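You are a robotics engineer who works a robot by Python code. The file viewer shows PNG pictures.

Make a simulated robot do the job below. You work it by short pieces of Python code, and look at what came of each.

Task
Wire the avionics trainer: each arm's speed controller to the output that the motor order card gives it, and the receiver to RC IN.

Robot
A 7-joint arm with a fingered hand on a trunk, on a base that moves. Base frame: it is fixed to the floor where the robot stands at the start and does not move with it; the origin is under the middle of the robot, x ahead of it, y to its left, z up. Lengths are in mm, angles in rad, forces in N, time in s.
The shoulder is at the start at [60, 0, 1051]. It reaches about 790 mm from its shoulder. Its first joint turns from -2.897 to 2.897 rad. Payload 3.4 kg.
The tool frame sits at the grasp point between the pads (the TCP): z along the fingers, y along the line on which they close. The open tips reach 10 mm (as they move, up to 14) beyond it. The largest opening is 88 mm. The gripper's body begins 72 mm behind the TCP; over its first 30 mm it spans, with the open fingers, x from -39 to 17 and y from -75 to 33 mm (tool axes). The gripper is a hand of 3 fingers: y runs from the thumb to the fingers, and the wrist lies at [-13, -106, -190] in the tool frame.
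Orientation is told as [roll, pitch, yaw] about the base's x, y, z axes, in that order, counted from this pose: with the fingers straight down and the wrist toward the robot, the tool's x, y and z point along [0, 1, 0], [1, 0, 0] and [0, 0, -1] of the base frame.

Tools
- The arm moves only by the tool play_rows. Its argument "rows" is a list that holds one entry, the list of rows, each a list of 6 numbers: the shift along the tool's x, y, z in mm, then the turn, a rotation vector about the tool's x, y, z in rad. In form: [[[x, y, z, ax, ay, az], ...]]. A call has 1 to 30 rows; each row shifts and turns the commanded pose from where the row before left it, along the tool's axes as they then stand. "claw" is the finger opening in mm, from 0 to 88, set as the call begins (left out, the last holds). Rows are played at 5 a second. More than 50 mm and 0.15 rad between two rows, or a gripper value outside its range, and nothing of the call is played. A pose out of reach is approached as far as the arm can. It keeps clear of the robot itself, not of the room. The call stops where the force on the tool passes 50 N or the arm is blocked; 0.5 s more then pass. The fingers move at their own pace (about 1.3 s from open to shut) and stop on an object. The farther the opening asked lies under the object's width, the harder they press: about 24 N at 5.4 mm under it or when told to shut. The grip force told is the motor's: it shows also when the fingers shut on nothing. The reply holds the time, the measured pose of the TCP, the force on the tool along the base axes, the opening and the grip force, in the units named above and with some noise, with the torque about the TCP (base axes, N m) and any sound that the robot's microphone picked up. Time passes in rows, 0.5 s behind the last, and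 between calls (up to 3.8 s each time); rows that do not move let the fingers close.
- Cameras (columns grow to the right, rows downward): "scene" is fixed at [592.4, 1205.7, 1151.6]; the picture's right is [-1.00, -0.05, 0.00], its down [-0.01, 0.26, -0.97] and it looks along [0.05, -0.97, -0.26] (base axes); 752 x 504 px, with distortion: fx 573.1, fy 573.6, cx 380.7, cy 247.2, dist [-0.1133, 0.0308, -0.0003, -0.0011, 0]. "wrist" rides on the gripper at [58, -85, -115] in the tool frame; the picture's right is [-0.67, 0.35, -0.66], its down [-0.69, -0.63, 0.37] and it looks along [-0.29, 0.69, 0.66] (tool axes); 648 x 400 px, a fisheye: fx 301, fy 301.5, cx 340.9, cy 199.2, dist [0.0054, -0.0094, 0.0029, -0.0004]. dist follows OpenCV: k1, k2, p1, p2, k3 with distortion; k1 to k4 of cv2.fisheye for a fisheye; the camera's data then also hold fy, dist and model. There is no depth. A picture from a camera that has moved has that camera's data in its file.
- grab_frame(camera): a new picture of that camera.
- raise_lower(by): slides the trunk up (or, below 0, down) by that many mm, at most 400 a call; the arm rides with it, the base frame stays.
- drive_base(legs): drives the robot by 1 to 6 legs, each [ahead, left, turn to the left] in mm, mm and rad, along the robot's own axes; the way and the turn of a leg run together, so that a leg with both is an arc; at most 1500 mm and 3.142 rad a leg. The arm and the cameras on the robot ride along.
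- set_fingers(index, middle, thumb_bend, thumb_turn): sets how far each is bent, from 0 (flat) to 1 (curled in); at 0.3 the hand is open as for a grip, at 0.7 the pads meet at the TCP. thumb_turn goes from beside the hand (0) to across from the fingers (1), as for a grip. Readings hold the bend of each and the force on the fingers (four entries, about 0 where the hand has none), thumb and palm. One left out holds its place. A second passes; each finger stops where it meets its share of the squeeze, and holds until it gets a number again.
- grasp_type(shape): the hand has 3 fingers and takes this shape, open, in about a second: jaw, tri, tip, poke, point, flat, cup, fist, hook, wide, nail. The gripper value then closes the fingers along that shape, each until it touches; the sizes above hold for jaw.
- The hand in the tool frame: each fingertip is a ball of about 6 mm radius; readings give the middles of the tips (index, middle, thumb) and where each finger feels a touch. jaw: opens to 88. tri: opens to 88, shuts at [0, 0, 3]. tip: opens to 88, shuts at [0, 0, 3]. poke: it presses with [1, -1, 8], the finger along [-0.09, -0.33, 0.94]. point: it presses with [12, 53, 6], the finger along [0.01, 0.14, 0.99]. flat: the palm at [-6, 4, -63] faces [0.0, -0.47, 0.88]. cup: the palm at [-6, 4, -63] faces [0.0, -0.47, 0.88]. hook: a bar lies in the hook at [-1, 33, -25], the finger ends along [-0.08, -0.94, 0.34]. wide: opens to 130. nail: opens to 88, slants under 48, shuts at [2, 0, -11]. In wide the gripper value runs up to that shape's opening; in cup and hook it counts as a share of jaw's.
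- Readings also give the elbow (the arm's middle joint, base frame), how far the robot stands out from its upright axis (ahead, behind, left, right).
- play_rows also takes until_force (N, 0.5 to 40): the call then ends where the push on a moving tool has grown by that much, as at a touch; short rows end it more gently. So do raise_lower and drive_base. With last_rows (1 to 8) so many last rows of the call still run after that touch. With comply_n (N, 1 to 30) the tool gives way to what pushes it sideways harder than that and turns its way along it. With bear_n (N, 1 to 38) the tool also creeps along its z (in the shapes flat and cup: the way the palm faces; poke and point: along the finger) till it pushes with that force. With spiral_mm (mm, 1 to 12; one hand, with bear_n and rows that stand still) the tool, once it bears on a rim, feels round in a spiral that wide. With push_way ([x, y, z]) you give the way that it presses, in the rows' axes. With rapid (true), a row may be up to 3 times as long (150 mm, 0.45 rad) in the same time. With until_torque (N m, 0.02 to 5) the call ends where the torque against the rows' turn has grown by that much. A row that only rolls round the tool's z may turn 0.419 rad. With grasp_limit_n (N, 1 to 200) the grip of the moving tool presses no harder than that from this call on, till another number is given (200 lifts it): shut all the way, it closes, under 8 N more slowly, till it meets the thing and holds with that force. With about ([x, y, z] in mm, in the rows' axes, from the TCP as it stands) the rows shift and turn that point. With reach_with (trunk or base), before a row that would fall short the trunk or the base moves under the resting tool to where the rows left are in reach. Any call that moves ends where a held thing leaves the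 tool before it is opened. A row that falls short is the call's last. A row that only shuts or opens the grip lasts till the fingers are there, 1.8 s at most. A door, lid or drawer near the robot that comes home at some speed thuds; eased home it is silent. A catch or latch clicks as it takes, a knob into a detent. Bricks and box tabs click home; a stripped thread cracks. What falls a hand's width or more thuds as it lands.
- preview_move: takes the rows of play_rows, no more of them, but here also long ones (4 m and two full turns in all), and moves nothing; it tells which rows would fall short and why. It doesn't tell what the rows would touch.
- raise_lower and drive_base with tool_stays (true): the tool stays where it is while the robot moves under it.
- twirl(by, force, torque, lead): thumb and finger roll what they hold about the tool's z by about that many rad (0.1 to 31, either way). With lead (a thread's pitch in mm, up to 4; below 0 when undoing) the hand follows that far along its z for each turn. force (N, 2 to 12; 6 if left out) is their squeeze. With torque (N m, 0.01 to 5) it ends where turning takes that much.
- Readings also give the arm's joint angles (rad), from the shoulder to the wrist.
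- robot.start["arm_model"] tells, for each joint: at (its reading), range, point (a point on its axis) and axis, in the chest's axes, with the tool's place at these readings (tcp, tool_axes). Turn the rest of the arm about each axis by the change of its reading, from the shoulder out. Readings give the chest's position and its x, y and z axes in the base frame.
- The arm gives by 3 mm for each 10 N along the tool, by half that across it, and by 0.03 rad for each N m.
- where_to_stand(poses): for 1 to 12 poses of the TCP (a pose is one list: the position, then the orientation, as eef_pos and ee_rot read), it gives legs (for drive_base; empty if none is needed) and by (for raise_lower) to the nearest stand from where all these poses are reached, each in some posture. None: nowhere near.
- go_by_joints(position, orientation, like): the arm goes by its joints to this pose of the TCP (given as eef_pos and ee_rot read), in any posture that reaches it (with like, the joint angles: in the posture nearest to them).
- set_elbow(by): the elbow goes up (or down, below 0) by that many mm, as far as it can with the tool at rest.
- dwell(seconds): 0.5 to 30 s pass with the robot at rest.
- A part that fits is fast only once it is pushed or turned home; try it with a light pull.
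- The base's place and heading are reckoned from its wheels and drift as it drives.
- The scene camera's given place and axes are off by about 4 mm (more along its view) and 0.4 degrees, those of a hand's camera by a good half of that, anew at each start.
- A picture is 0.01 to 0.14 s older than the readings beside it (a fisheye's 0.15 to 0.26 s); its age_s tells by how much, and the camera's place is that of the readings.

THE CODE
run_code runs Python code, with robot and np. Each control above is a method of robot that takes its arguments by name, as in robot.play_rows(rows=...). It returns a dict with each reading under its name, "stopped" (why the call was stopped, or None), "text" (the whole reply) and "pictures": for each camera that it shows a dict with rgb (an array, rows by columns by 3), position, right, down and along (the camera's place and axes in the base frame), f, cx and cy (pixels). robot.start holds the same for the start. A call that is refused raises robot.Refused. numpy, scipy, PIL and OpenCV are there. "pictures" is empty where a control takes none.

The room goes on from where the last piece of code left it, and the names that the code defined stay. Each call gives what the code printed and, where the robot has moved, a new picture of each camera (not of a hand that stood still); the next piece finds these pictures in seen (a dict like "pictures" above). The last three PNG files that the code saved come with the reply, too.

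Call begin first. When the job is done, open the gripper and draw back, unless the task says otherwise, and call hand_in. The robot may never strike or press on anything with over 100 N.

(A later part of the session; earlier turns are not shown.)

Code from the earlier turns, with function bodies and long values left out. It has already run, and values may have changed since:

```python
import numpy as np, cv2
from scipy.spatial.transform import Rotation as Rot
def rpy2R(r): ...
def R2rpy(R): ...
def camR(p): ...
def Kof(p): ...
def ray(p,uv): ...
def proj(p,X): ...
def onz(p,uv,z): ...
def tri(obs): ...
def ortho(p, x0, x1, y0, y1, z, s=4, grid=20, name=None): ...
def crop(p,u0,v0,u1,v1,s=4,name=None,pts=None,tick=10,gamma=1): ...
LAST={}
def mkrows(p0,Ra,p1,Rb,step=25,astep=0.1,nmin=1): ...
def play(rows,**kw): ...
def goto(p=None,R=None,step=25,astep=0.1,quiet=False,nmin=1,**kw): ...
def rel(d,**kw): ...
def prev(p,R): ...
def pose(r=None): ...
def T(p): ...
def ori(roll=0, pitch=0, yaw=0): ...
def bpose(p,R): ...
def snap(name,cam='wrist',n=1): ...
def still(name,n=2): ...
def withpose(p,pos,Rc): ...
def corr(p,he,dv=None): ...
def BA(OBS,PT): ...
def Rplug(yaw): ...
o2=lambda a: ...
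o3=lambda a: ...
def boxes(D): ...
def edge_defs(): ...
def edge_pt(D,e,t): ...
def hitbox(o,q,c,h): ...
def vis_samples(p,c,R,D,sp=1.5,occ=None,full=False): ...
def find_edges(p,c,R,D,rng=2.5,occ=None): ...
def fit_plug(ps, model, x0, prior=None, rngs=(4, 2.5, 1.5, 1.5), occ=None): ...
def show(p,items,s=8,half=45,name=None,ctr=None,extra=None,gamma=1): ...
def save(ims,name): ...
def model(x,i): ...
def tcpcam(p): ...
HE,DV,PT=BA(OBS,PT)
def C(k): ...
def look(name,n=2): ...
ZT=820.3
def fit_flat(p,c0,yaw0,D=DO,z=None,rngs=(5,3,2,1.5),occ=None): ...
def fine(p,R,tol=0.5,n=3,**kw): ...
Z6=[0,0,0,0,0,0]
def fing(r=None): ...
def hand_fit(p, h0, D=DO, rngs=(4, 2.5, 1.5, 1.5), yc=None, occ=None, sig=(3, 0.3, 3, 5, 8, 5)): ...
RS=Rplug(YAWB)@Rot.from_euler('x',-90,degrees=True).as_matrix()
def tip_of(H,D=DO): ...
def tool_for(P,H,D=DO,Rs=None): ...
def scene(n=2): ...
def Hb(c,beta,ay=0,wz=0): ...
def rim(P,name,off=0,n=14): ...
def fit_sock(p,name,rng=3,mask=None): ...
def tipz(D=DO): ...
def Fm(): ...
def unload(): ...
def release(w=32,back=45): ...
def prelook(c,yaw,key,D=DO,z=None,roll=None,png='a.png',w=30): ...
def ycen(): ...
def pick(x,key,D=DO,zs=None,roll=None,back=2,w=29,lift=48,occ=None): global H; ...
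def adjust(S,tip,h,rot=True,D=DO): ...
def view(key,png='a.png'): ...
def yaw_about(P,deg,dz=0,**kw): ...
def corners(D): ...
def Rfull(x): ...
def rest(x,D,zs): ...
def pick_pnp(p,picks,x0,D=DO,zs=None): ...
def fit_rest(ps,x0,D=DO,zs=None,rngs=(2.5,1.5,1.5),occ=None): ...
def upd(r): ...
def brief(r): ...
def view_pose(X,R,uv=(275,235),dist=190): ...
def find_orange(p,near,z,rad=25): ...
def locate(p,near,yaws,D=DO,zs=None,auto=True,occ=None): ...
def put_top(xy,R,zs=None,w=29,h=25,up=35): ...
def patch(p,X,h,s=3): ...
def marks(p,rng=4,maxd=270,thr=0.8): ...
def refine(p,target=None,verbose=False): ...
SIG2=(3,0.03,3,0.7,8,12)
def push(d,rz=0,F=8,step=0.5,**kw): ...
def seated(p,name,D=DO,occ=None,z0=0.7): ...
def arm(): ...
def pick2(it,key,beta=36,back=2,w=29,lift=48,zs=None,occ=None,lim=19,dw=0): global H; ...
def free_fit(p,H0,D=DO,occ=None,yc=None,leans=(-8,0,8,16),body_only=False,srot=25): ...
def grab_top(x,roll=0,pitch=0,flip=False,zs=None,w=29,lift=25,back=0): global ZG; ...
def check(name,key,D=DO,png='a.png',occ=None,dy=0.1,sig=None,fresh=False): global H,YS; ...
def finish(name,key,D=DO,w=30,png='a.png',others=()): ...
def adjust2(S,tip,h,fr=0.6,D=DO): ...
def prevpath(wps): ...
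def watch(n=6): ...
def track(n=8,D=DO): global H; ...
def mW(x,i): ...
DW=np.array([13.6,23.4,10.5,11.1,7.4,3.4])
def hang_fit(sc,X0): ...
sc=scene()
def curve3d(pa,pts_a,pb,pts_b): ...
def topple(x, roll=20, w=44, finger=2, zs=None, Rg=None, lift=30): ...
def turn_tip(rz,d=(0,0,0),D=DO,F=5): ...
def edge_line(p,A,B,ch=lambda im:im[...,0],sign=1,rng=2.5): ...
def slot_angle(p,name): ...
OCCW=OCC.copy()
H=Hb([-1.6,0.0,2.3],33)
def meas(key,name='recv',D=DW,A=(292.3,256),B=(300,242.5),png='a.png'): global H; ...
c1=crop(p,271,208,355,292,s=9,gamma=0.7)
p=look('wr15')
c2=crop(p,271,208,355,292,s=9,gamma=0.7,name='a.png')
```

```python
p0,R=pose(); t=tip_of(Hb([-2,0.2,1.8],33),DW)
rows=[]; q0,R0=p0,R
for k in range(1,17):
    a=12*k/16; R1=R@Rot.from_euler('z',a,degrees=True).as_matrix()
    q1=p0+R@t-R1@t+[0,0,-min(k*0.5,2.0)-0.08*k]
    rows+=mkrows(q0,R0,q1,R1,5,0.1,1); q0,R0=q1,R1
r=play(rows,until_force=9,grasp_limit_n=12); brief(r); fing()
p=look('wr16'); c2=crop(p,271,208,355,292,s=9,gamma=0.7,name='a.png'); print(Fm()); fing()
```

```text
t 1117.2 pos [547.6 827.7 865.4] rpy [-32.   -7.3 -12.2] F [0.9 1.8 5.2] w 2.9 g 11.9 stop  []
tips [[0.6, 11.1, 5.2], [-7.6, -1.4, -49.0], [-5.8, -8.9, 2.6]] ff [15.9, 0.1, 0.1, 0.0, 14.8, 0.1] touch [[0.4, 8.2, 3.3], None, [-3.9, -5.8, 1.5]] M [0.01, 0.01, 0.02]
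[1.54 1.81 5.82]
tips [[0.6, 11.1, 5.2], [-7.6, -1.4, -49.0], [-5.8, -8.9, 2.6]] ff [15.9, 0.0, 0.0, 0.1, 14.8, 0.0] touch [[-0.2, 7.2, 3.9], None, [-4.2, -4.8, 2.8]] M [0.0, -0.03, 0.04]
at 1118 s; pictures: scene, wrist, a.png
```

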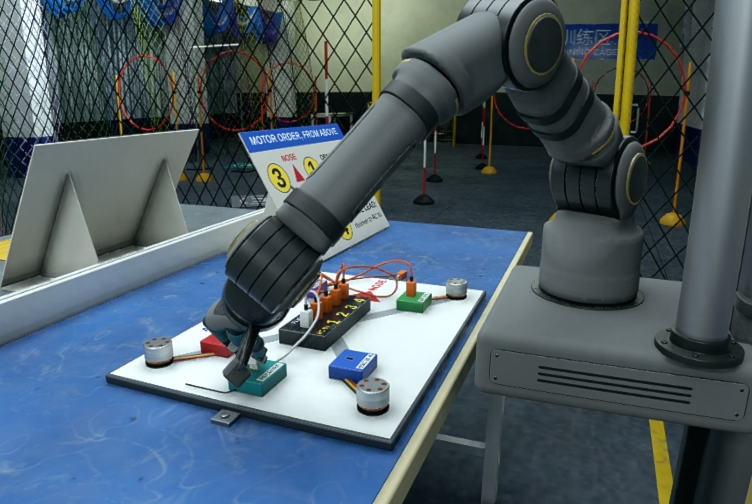

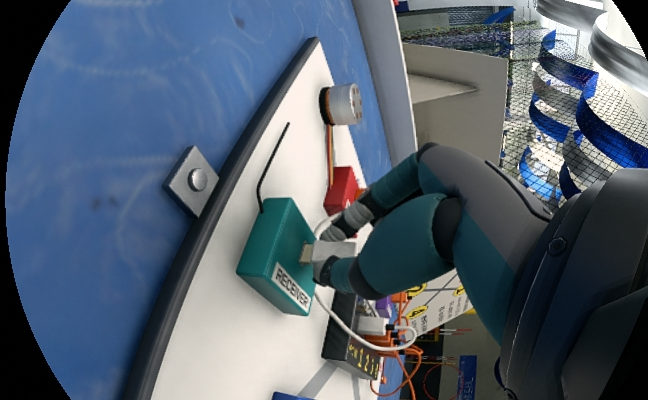

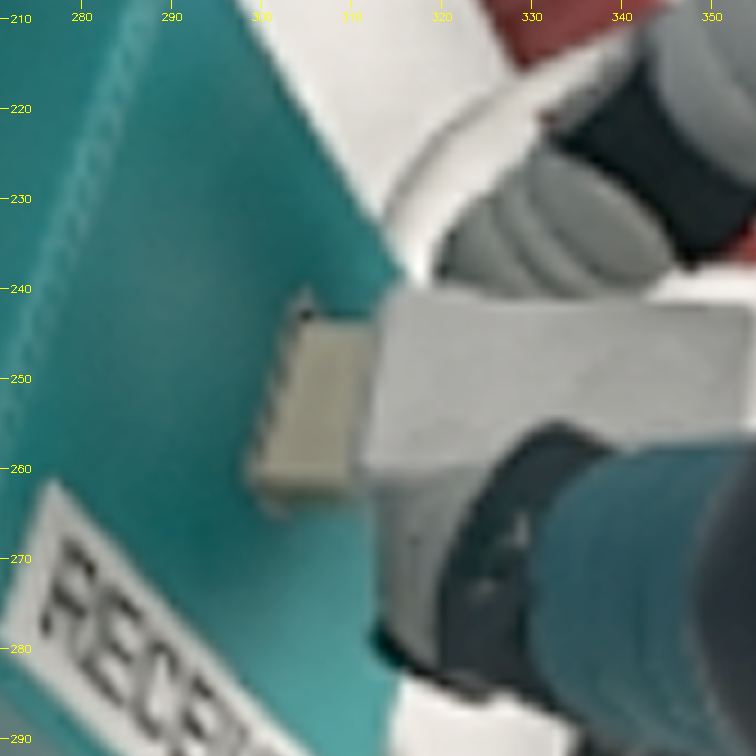

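```python
r=push([0,0,7],F=10,step=1.5,grasp_limit_n=9)
r=goto(pose()[0]+[0,3,35],ori(-30,0,0),step=8); fing()
Rl=ori(56,0,-28)
wps=[([575,880,925],ori(-5,0,-5)),([612,950,895],ori(35,0,-20)),([628,978,850],Rl)]
prevpath(wps+[([628,978,828],Rl)])
for i,(p_,R_) in enumerate(wps):
    r=goto(np.array(p_,float),R_,step=10); arm()
    if r['stopped']: break
fing()
p=look('wl2'); H2,it=hand_fit(p,Hb([-2,0.1,2],33),D=DW,yc=0.1,sig=SIG2); show(p,[it],name='a.png')
```

```text
t 1119.9 pos [546.6 822.7 870.6] rpy [-32.1  -7.  -12.5] F [-0.9  1.6 -0.7] w 3.1 g 4.3 stop  []
tips [[1.2, 10.1, 4.0], [-6.6, -2.2, -48.6], [-1.5, -11.5, 3.1]] ff [6.7, 0.0, 0.0, 0.0, 7.3, 0.1] touch [[0.3, 6.9, 3.8], None, [-2.2, -6.6, 3.6]] M [0.03, -0.02, -0.02]
t 1121.4 pos [551.5 806.8 899.9] rpy [-29.5  -7.4   1.3] F [0.1 0.1 0.1] w 4.0 g 4.7 stop  []
tips [[1.4, 8.6, 4.0], [-6.7, -2.9, -46.8], [-2.2, -9.9, 4.0]] ff [5.6, 0.0, 0.0, 0.1, 5.3, 0.0] touch [[-0.3, 4.9, 4.3], None, [-1.8, -7.6, 2.9]] M [0.02, 0.0, -0.01]
6 every row is in reach
fingertips at the last pose, as now bent (base frame): [[860.0, 781.0, 916.0], [840.0, 744.0, 948.0], [844.0, 789.0, 924.0]]
t 1124.0 pos [565.3 861.5 958.6] rpy [-8.1  7.6 -1.5] F [-0.3  0.5 -0.5] w 4.0 g 3.9 stop  []
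q [-0.911, 0.464, -0.079, 1.595, -0.559, 0.899, 1.112] elbow [ 285.36  667.58 1275.5 ] chest z 1058.7
t 1126.5 pos [584.2 940.3 955.6] rpy [ 18.7  15.2 -14.3] F [ 0.2 -0.3  0.1] w 0.2 g 4.8 stop stopped in row 10: the held thing left the tool; the command []
q [-0.845, 0.555, -0.042, 1.482, -0.29, 0.693, 1.384] elbow [ 304.39  677.03 1260.8 ] chest z 1058.7
tips [[1.7, 5.7, 3.5], [-8.5, -2.1, -40.4], [-0.1, -4.9, 2.8]] ff [0.0, 0.0, 0.0, 0.0, 0.1, 0.0] touch None M [-0.05, -0.01, -0.01]
hand fit [-0.74  0.   -0.97 -0.01  2.77  3.52] (15, 0.25) c [-2.74  0.1   1.03] beta 35.7 a_y 2.0 w [-0.06  1.    0.  ] tip [ 8.4   0.76 16.53]
at 1127 s; pictures: scene, wrist, a.png
```

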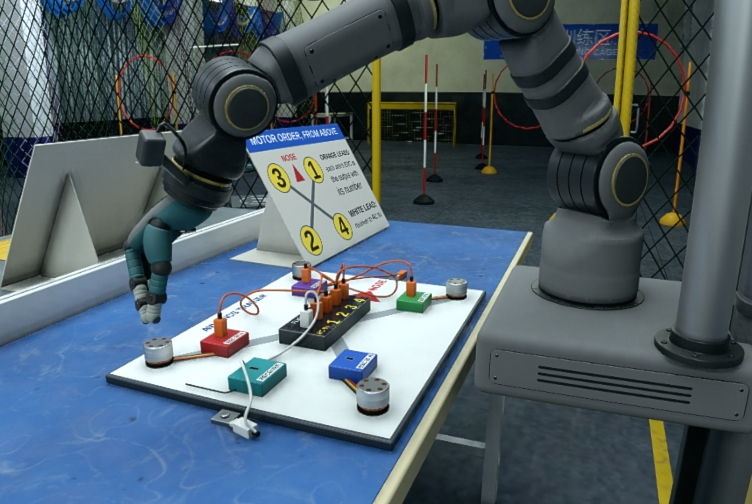

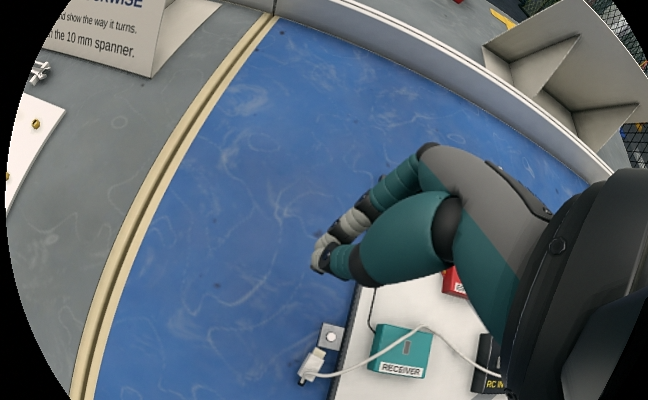

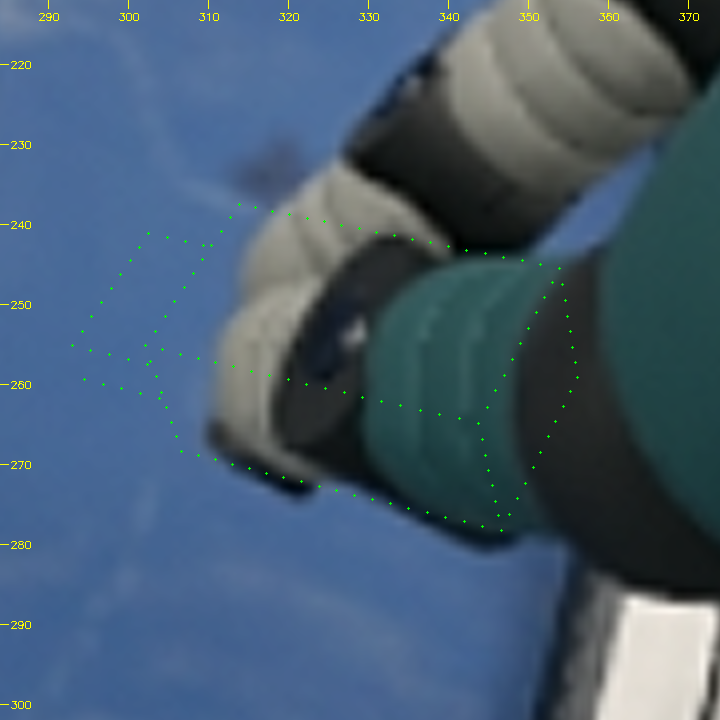

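```python
import types
G=globals()
fn=[(k,v) for k,v in G.items() if isinstance(v,types.FunctionType)]
def names(c):
    s=set(c.co_names)
    for k in c.co_consts:
        if isinstance(k,types.CodeType): s|=names(k)
    return s
for k,v in fn:
    u=[n for n in names(v.__code__) if n in G and not isinstance(G[n],(types.FunctionType,types.ModuleType,type))]
    if u: print(k,u)
print(R0); print(LAST['eef_pos'],LAST['ee_rot'])
```

```text
rpy2R ['R0']
R2rpy ['R0']
upd ['LAST']
pose ['RT', 'LAST']
brief ['RT']
play ['robot']
prev ['robot']
T ['RT']
bpose ['RT']
snap ['robot', 'PICS']
still ['robot']
BA ['r_', 'x', 'PICS']
C ['DV', 'PICS', 'HE']
vis_samples ['EDG']
fit_plug ['x']
tcpcam ['CT', 'CR']
look ['robot']
fit_flat ['ZT']
fing ['LAST']
hand_fit ['OCC']
tool_for ['RS']
scene ['DS']
rim ['YAWB']
fit_sock ['PT', 'r_']
check ['YS', 'RS', 'PT', 'SIG2', 'robot', 'H']
tipz ['H']
Fm ['robot', 'RT']
release ['Z6']
prelook ['r_', 'ZT', 'ROLL']
ycen ['LAST']
pick ['SIG', 'PIN', 'r_', 'ROLL', 'H', 'Z6', 'ZT']
adjust ['RS', 'H']
pick_pnp ['ZT', 'x']
fit_rest ['ZT']
pick2 ['SIG', 'PIN', 'H', 'Z6', 'ZT']
view_pose ['PICS', 'HE']
locate ['ZT']
grab_top ['ZG', 'ZT', 'Z6', 'PIN']
put_top ['ZG', 'ZT', 'Z6', 'PIN']
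patch ['HANDM']
marks ['REF']
refine0 ['PT', 'SOCKS', 'r_', 'USED', 'x', 'HANDM']
seated ['r_', 'RS', 'PT']
arm ['LAST', 'RT']
free_fit ['RS', 'OCC']
finish ['USED', 'DO']
adjust2 ['RS', 'H']
prevpath ['robot']
watch ['robot']
track ['SIG2', 'LAST', 'robot', 'H']
mW ['ZT']
hang_fit ['RS', 'DW']
topple ['ZT', 'LAST']
turn_tip ['H']
slot_angle ['RS', 'PT']
meas ['RS', 'PT', 'OCCW', 'H']
[[ 0.24  0.97 -0.01]
 [ 0.81 -0.21 -0.54]
 [-0.53  0.12 -0.84]]
[843.0, 717.0, 955.2] [0.321, 0.266, -0.556]
at 1127 s; pictures: none, as the robot has not moved
```

```python
R0=np.array([[0,1,0],[1,0,0],[0,0,-1.]])
DSIDE=np.array([10.5,23.4,13.6,3.4,7.4,11.1])
import dis
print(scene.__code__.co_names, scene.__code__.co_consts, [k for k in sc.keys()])
SC0={k:v for k,v in sc.items() if k!='rgb'}
def scene():
    r=robot.grab_frame(camera='scene'); return dict(SC0,rgb=r['pictures']['scene']['rgb'])
print(pose(), np.degrees(R2rpy(pose()[1])))
sc=scene(); crop(sc,190,340,310,460,s=7,name='a.png')
p=look('wf'); ortho(p,470,610,790,950,ZT+6,6,10,'b.png')
```

```text
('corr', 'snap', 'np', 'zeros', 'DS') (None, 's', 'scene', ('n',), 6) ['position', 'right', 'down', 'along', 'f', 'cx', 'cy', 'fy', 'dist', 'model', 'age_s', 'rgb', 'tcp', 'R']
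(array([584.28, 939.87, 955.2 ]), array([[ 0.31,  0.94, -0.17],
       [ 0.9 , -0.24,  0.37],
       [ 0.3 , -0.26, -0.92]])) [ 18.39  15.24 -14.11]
at 1128 s; pictures: scene, wrist, a.png, b.png
```

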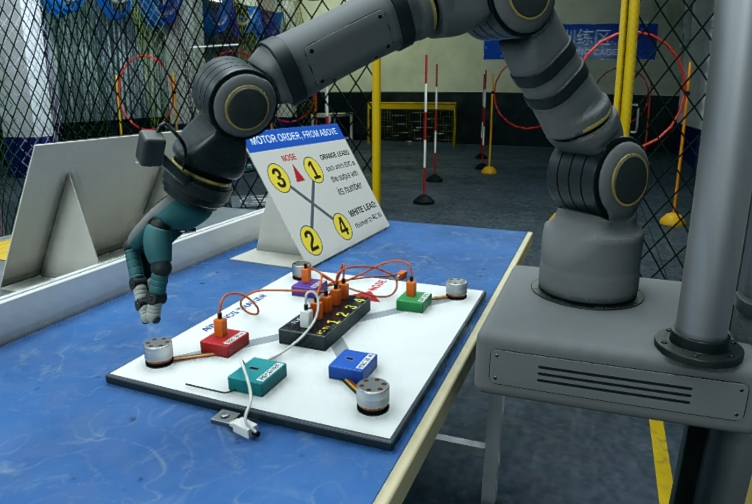

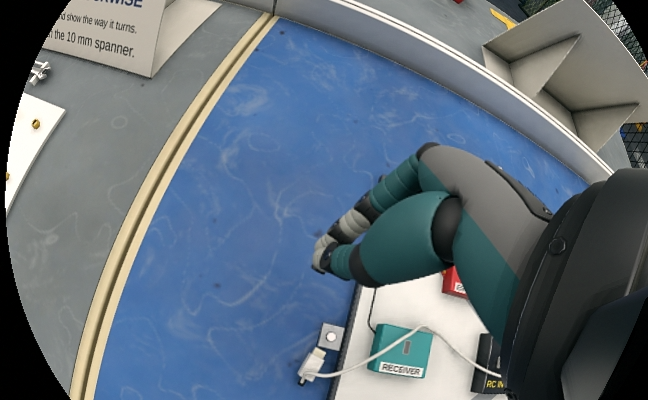

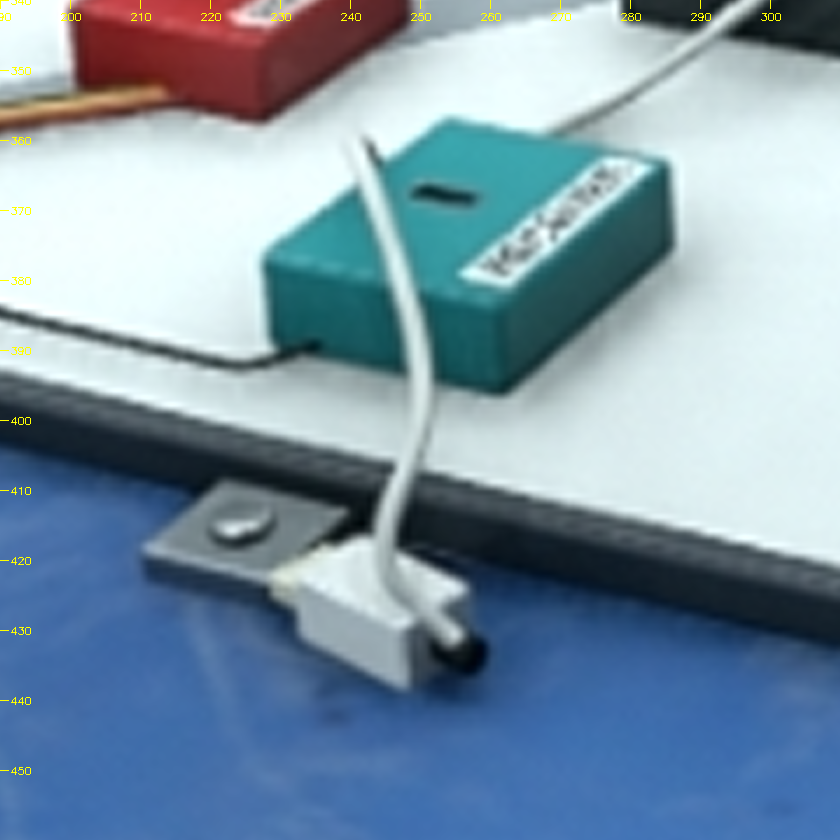

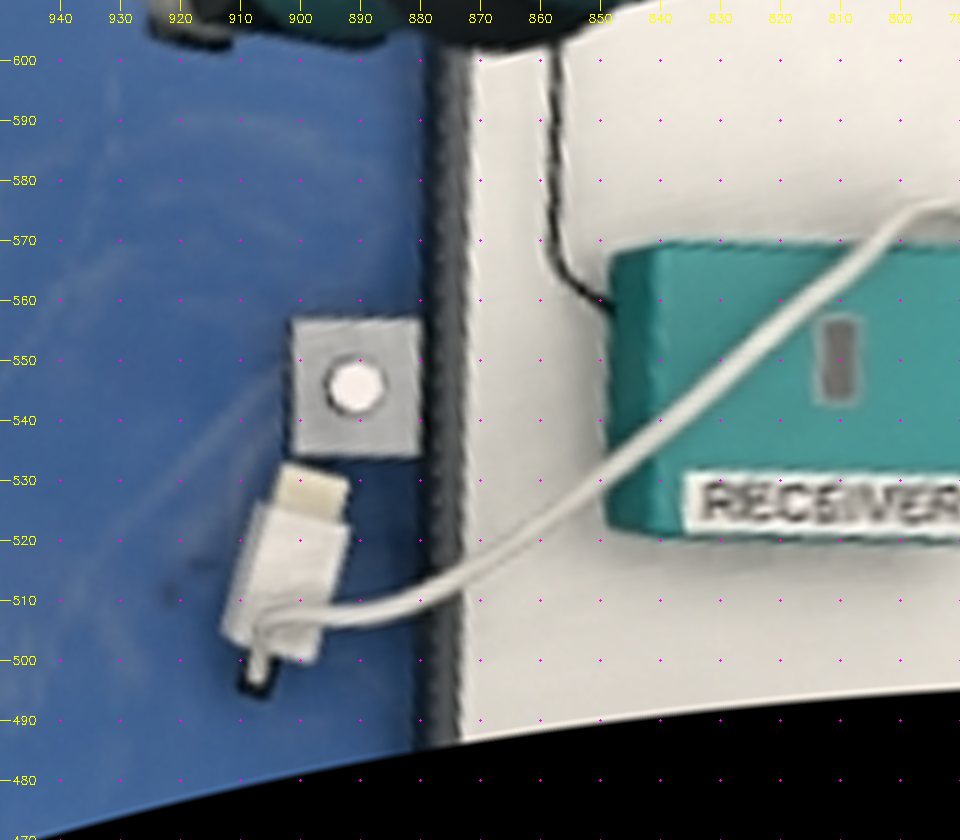

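```python
X=np.array([513,903,ZT+5.4]); Rg=ori(10,0,-40); pv=view_pose(X,Rg,uv=(270,225),dist=225); print(pv)
prevpath([(pv+[0,0,40],Rg),(pv,Rg)])
r=goto(pv+[0,0,40],Rg,step=12,claw=22,until_force=4); arm()
r=goto(pv,Rg,step=8,until_force=4); arm()
p=look('wf2'); p,_=refine(p)
x,it=locate(p,X,[-115,-105,-95],D=DW,auto=False); show(p,[it],half=55,s=7,name='a.png')
ortho(p,470,570,850,950,ZT+10.5,8,10,'b.png')
```

```text
[467.43 902.21 890.27]
3 every row is in reach
fingertips at the last pose, as now bent (base frame): [[723.0, 715.0, 887.0], [705.0, 712.0, 936.0], [718.0, 720.0, 888.0]]
t 1133.2 pos [467.3 901.5 929.7] rpy [ 10.1   0.2 -39.9] F [-0.9  0.1  0.6] w 23.6 g 0.0 stop  []
q [-1.388, 0.473, -0.257, 1.759, -0.642, 1.049, 2.26] elbow [ 230.86  698.43 1277.2 ] chest z 1058.7
t 1135.3 pos [466.6 904.6 891.4] rpy [ 10.1   0.  -40.3] F [-0.1 -0.1 -0.6] w 23.6 g 0.0 stop  []
q [-1.389, 0.565, -0.257, 1.768, -0.651, 0.977, 2.334] elbow [ 231.15  717.53 1261.3 ] chest z 1058.7
refine marks 0 d [0. 0. 0.] [0. 0. 0.]
located [ 512.87  902.94 -105.35] (92, 0.22)
at 1136 s; pictures: scene, wrist, a.png, b.png
```

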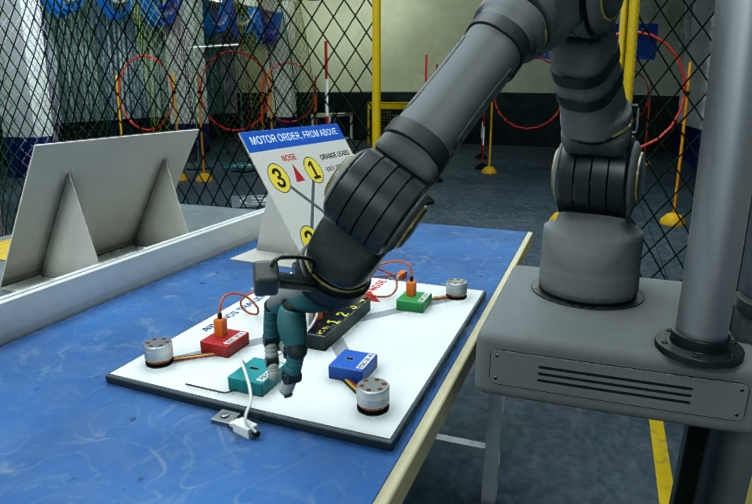

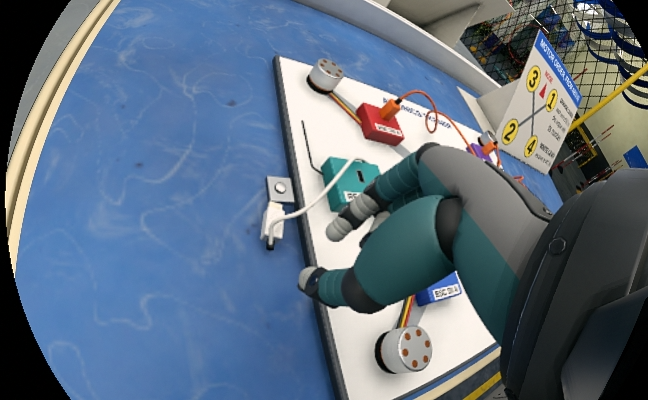

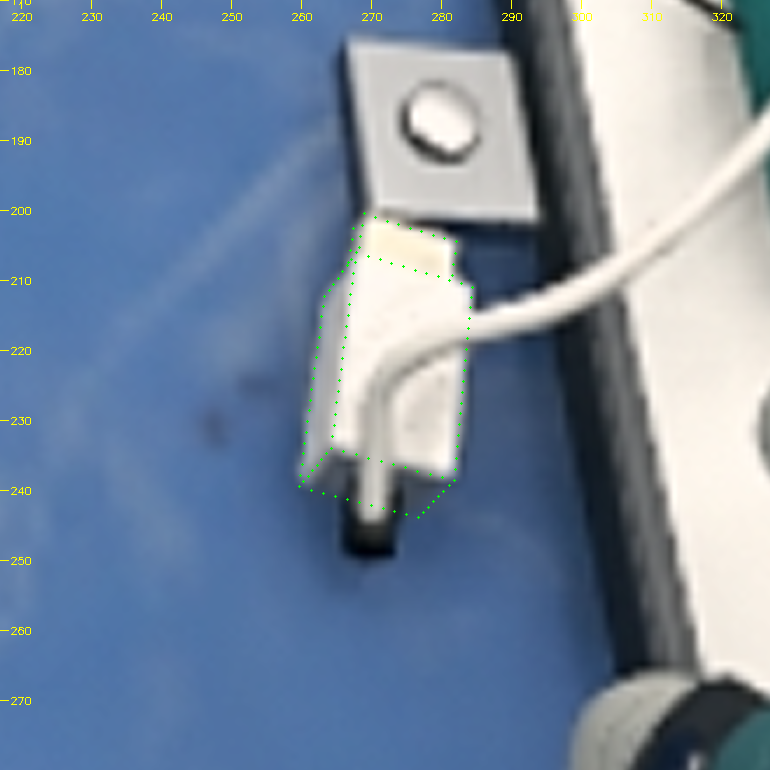

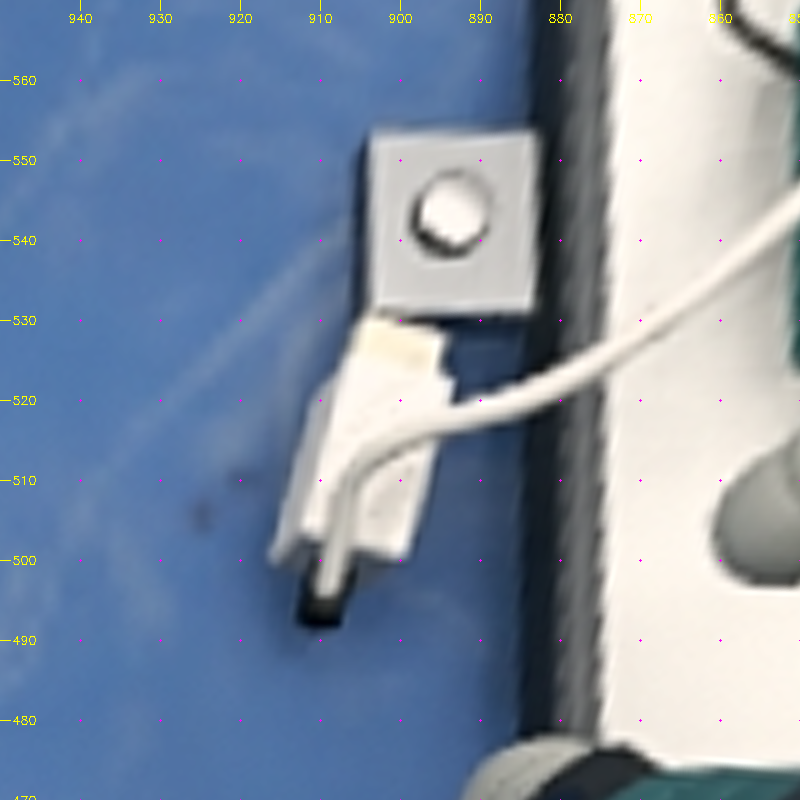

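```python
r=robot.grasp_type(shape='poke'); upd(r); print(LAST['fingertips'])
tp=np.array(LAST['fingertips'][0]); Rk=ori(3,5,0); print(Rk@np.array([-0.09,-0.33,0.94]))
Pk=lambda u_,v_,z_: np.array([u_,v_,ZT+z_])-Rk@tp
r=goto(Pk(524,887.5,60),Rk,step=10,until_force=4); arm()
r=fine(Pk(524,887.5,24),Rk,step=6,n=1,tol=0.7,until_force=3)
p=look('wf3'); c1=crop(p,250,170,390,300,s=6)
print('ball',pose()[0]+Rk@tp, proj(p,np.array([[521.5,887.5,ZT+7]])))
save([c1],'a.png')
```

```text
[[0.4, 6.1, 3.5], [-7.0, -2.1, -37.4], [11.1, 1.6, -31.6]]
[-0.41 -0.04 -0.91]
t 1140.2 pos [516.9 885.9 883.7] rpy [ 3.   4.9 -0.1] F [ 0.1 -0.5 -0.7] w 0.2 g 0.1 stop  []
q [-1.07, 0.459, -0.159, 1.899, -0.738, 0.518, 1.548] elbow [ 270.97  680.4  1278.5 ] chest z 1058.7
t 1142.9 pos [517.6 886.4 847.2] rpy [ 2.8  4.8 -0.1] F [0.7 1.3 0. ] w 0.2 g 0.1 stop  []
ball [523.28 886.95 843.51] [[309.27 254.28]]
at 1143 s; pictures: scene, wrist, a.png
```

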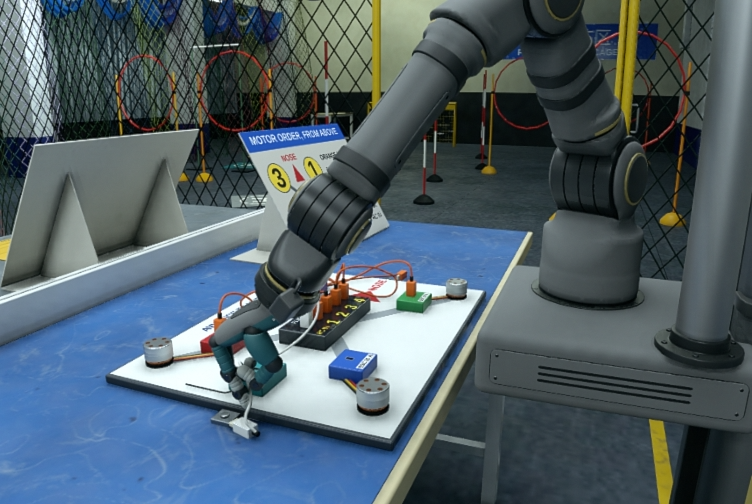

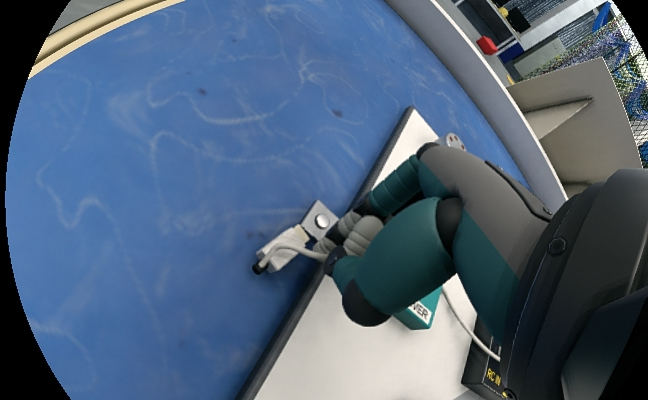

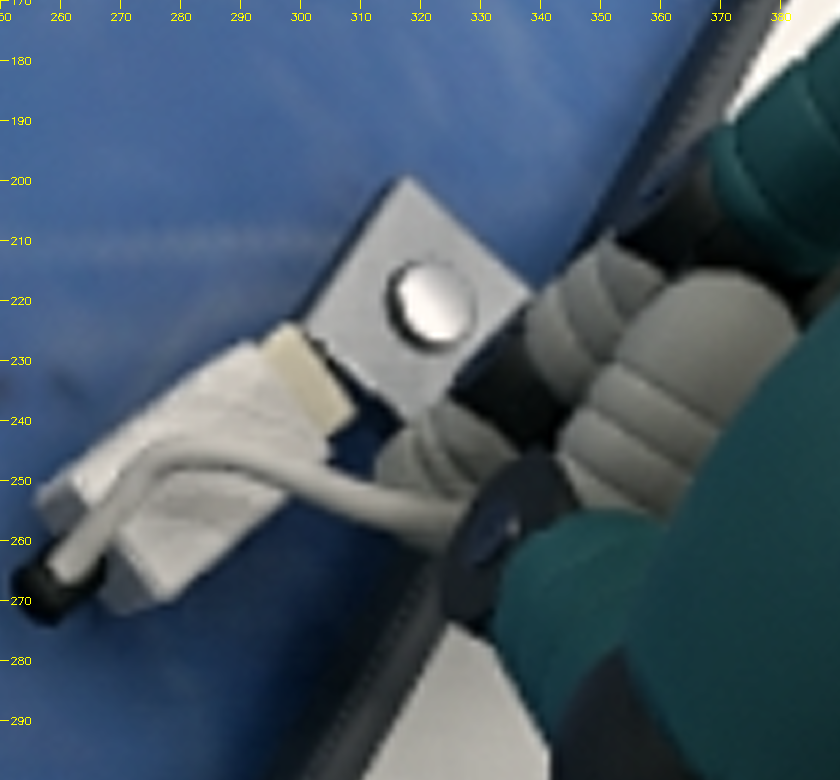

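```python
r=goto(Pk(522,887.5,7.5),Rk,step=1,until_force=1.8); fing()
b_=pose()[0]+Rk@tp; print('ball',b_,Fm())
if b_[2]<ZT+11.5:
    r=goto(Pk(519,900,b_[2]-ZT+0.5),Rk,step=1.5,until_force=3)
    r=goto(Pk(513,922,b_[2]-ZT+0.5),Rk,step=1.5,until_force=3)
    r=goto(Pk(520,918,45),Rk,step=6,until_force=3)
p=look('wf4'); crop(p,220,150,390,300,s=5,name='a.png')
```

```text
t 1147.2 pos [516.3 887.2 833.3] rpy [ 2.8  4.8 -0.1] F [0.1 0.  0.6] w 0.2 g 0.1 stop  []
tips [[2.1, 1.2, 1.4], [-6.5, -3.5, -40.3], [5.1, -3.6, -35.1]] ff [0.0, 0.0, 0.1, 0.0, 0.0, 0.0] touch None M [-0.01, -0.07, -0.02]
ball [522.06 887.82 829.31] [ 0.12 -0.05  0.26]
t 1150.0 pos [513.  898.3 833. ] rpy [ 3.2  5.2 -0.2] F [-0.1 -0.  -0.5] w 0.2 g 0.0 stop  []
t 1153.8 pos [506.6 921.5 832.8] rpy [ 3.2  5.2 -0.2] F [-0.5 -1.1 -0.3] w 0.2 g 0.0 stop  []
t 1156.0 pos [512.7 917.6 870.5] rpy [3.2 5.  0.3] F [-0.6 -0.8 -0.9] w 0.2 g 0.1 stop  []
at 1156 s; pictures: scene, wrist, a.png
```

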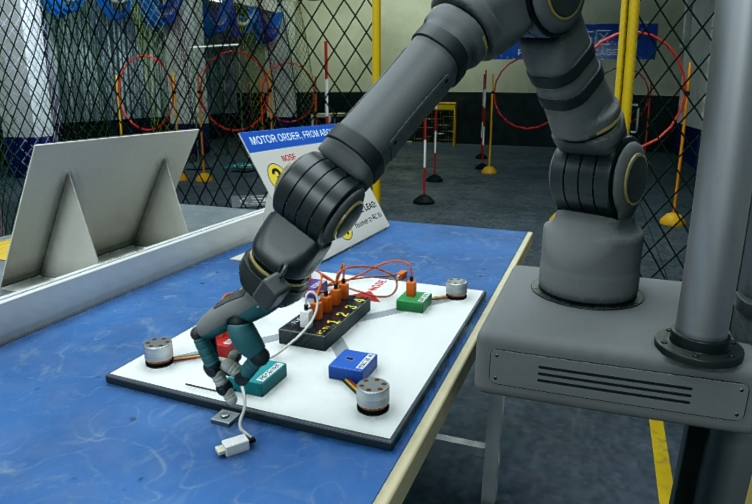

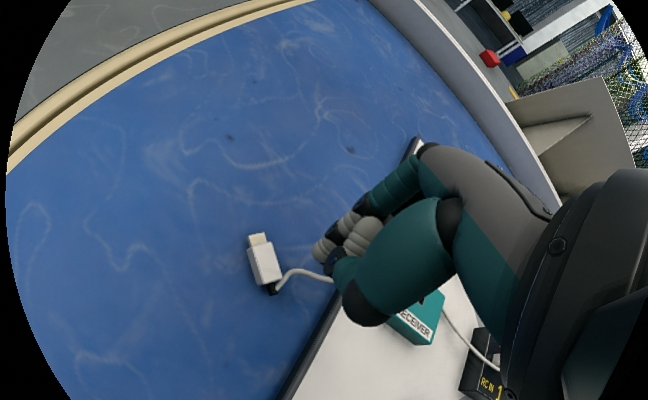

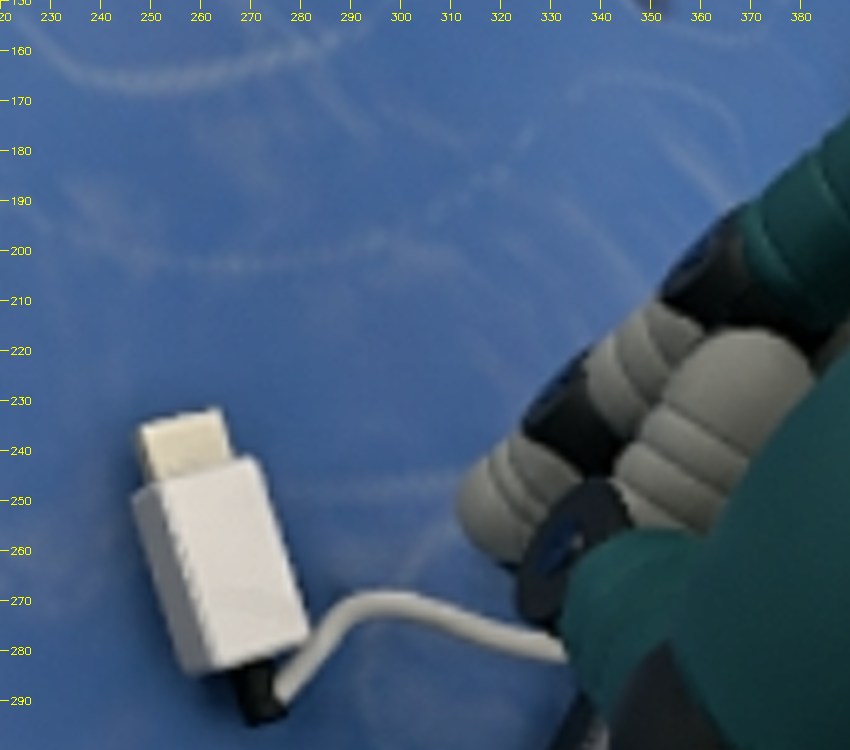

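```python
X=onz(p,np.array([[264,262]]),ZT+5.4)[0]; print(X)
x,it=locate(p,X,[-55,-45,-35],D=DW,auto=False); show(p,[it],name='a.png'); ortho(p,470,560,880,970,ZT+8,8,10,'b.png')
rel([0,0,35],step=10)
r=robot.grasp_type(shape='tip'); upd(r)
r=play([Z6]*5,claw=25); brief(r); fing()
```

```text
[504.87 932.94 825.7 ]
located [503.96 932.49 -36.77] (110, 0.17)
t 1157.8 pos [513.1 918.  904.1] rpy [3.2 5.  0.4] F [-0.7  0.1 -0.6] w 0.2 g 0.0 stop  []
t 1161.1 pos [513.2 918.2 904.2] rpy [3.2 5.  0.4] F [0.5 0.2 0.5] w 26.4 g 0.0 stop  []
tips [[0.1, 17.7, 3.7], [-7.2, -3.2, -39.3], [0.3, -20.2, 3.4]] ff [0.0, 0.0, 0.1, 0.0, 0.1, 0.0] touch None M [0.03, 0.03, -0.01]
at 1161 s; pictures: scene, wrist, a.png, b.png
```

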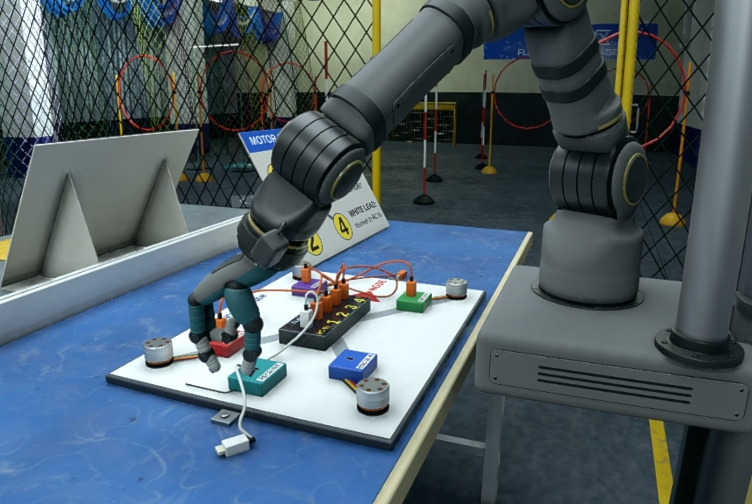

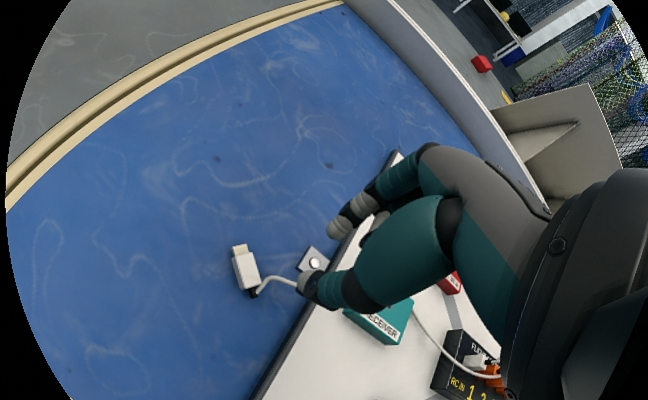

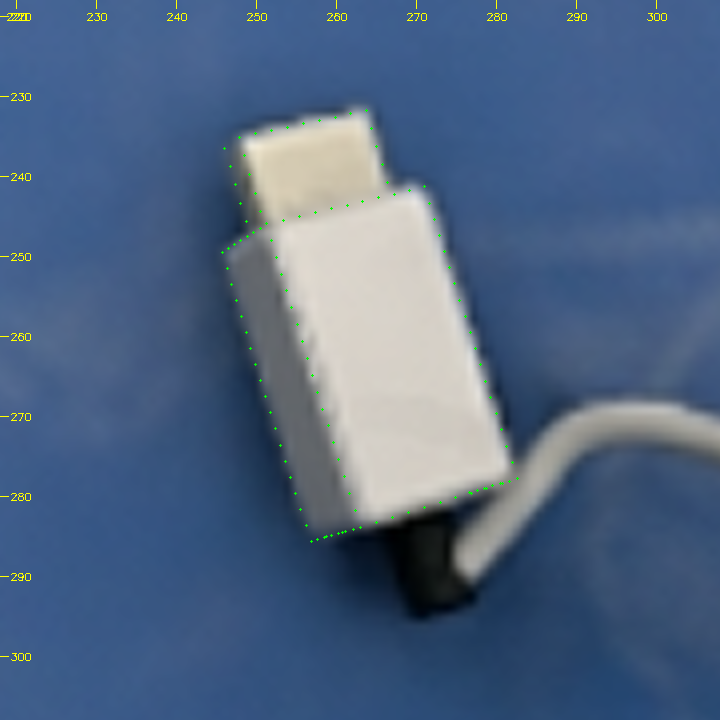

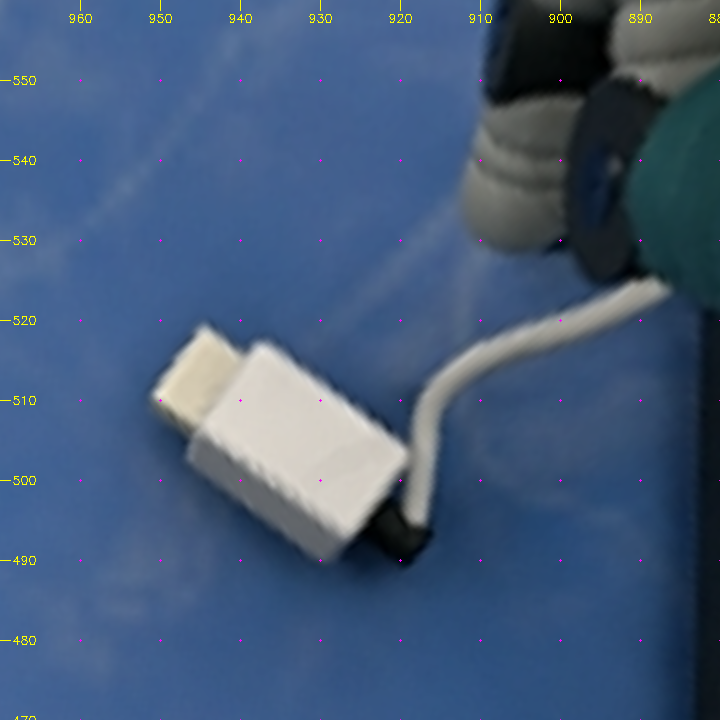

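```python
ok=grab_top(x,roll=15,w=24,lift=18,back=-3); print(ok); arm()
if ok:
    R1=Rplug(-22)@ori(15,0,0)
    prevpath([([570,972,ZT+28.],R1),([632,982,ZT+26.],R1),([632,982,ZT+8.],R1)])
    r=goto(np.array([570,970,ZT+28.]),R1,step=6,until_force=3)
    r=goto(np.array([632,982,ZT+26.]),R1,step=6,until_force=3); fing(); arm()
```

```text
t 1165.2 pos [505.9 934.2 839.4] rpy [ 15.   -0.2 -36.9] F [-0.3 -0.4 -0.7] w 25.2 g 0.0 stop  []
t 1168.4 pos [505.4 932.9 829.9] rpy [ 15.2   0.1 -36.8] F [0.8 0.6 1.7] w 25.3 g 0.0 stop stopped in row 12: the force on the tool changed by as much  []
tips [[0.1, 17.7, 3.7], [-7.2, -3.2, -39.3], [0.1, -18.5, 1.6]] ff [0.0, 0.0, 0.0, 0.1, 1.7, 0.0] touch [None, None, [-3.5, -20.3, 8.7]] M [0.01, 0.0, 0.01]
t 1170.8 pos [505.3 932.8 830.4] rpy [ 15.3   0.1 -36.2] F [-1.3 -0.3  0.4] w 7.1 g 19.3 stop  []
tips [[0.5, 9.6, 2.9], [-7.0, -3.0, -45.9], [-0.5, -10.8, 1.6]] ff [18.3, 0.1, 0.0, 0.0, 18.3, 0.0] touch [[0.8, 7.9, 3.2], None, [0.2, -6.8, 1.0]] M [0.0, -0.03, 0.02]
t 1172.2 pos [505.4 932.9 848.7] rpy [ 15.3   0.1 -36.2] F [-1.   0.1 -0.3] w 7.0 g 19.7 stop  []
True
q [-1.377, 0.744, -0.314, 1.672, -0.703, 0.778, 2.379] elbow [ 242.92  746.71 1227.6 ] chest z 1058.7
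3 every row is in reach
fingertips at the last pose, as now bent (base frame): [[910.0, 737.0, 826.0], [886.0, 729.0, 874.0], [893.0, 749.0, 826.0]]
t 1175.6 pos [570.2 969.8 849.5] rpy [ 15.    0.2 -22.5] F [ 0.5 -0.3  0. ] w 7.0 g 18.9 stop  []
t 1178.6 pos [633.1 982.1 845.1] rpy [ 14.9  -0.1 -21.7] F [ 0.7 -0.2  0.1] w 7.0 g 18.7 stop  []
tips [[0.5, 9.6, 2.9], [-7.8, -3.6, -49.1], [-0.5, -10.8, 1.6]] ff [18.2, 0.0, 0.0, 0.0, 18.2, 0.1] touch [[-0.2, 7.2, 3.7], None, [-1.3, -6.9, 2.7]] M [-0.01, -0.01, 0.02]
q [-1.028, 1.025, -0.183, 1.127, -0.658, 0.702, 1.862] elbow [ 324.09  756.2  1161.7 ] chest z 1058.7
at 1179 s; pictures: scene, wrist
```

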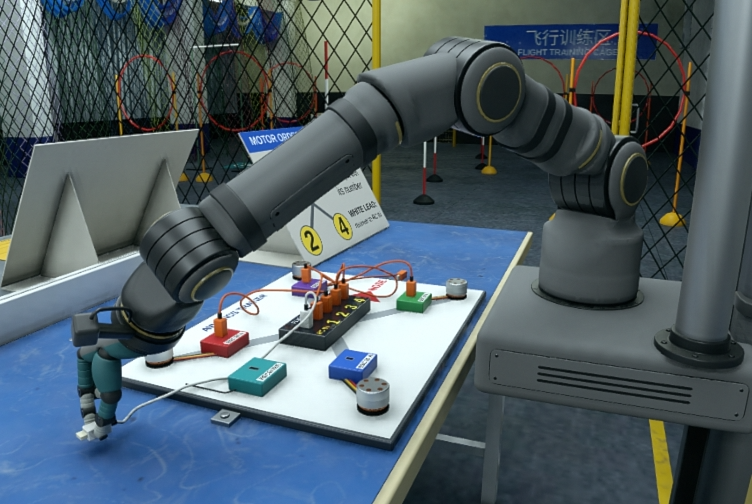

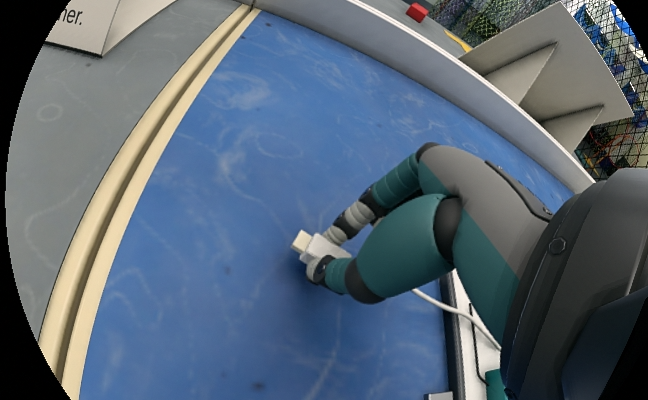

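```python
put_top([634,984],R1,w=27,h=12,up=40)
X=np.array([633,982,ZT+5.4]); Rg=ori(53,0,-22); pv=view_pose(X,Rg,uv=(305,245),dist=195); print(pv)
prevpath([(pv+[0,0,30],Rg),(pv,Rg),(X,Rg)])
r=goto(pv+[0,0,30],Rg,step=12); arm()
r=robot.set_elbow(by=100); upd(r); arm()
r=goto(pv,Rg,step=8,until_force=4); arm()
p=look('wa5'); x,it=locate(p,X,[-32,-22,-12],D=DW,auto=False); show(p,[it],name='a.png')
```

```text
t 1179.2 pos [634.6 984.7 843.3] rpy [ 14.8   0.1 -22. ] F [0.3 0.5 0.4] w 7.0 g 18.8 stop  []
t 1182.2 pos [633.7 983.9 830.6] rpy [ 15.5  -0.1 -22.1] F [ 0.6 -1.1  0.4] w 7.0 g 19.1 stop stopped in row 7: the force on the tool changed by as much a []
t 1184.1 pos [633.8 983.9 830.7] rpy [ 15.5  -0.1 -22.1] F [0.1 1.  0.7] w 26.7 g 0.1 stop  []
t 1185.6 pos [633.2 984.7 869.6] rpy [ 15.5  -0.1 -22.1] F [ 0.2 -0.7  0.3] w 26.7 g 0.0 stop  []
[604.34 963.34 847.95]
4 every row is in reach
fingertips at the last pose, as now bent (base frame): [[919.0, 730.0, 824.0], [876.0, 715.0, 845.0], [886.0, 755.0, 825.0]]
t 1187.8 pos [604.3 962.7 878.3] rpy [ 52.8   0.1 -21.8] F [ 0.4 -0.2 -0.3] w 26.7 g 0.0 stop  []
q [-1.772, 1.234, -1.11, 1.852, -0.297, -0.34, 2.588] elbow [ 176.6   805.28 1129.8 ] chest z 1058.9
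q [-1.082, 0.749, -0.236, 1.852, 0.675, -0.511, 0.913] elbow [ 296.97  726.1  1228.4 ] chest z 1058.4
t 1191.5 pos [606.2 963.4 850.5] rpy [ 53.   -0.2 -21.8] F [ 0.4 -0.4 -0.1] w 26.7 g 0.0 stop  []
q [-1.058, 0.841, -0.206, 1.813, 0.639, -0.569, 0.96] elbow [ 305.48  739.22 1209.5 ] chest z 1058.4
located [633.43 978.75 -24.85] (64, 0.22)
at 1192 s; pictures: scene, wrist, a.png
```

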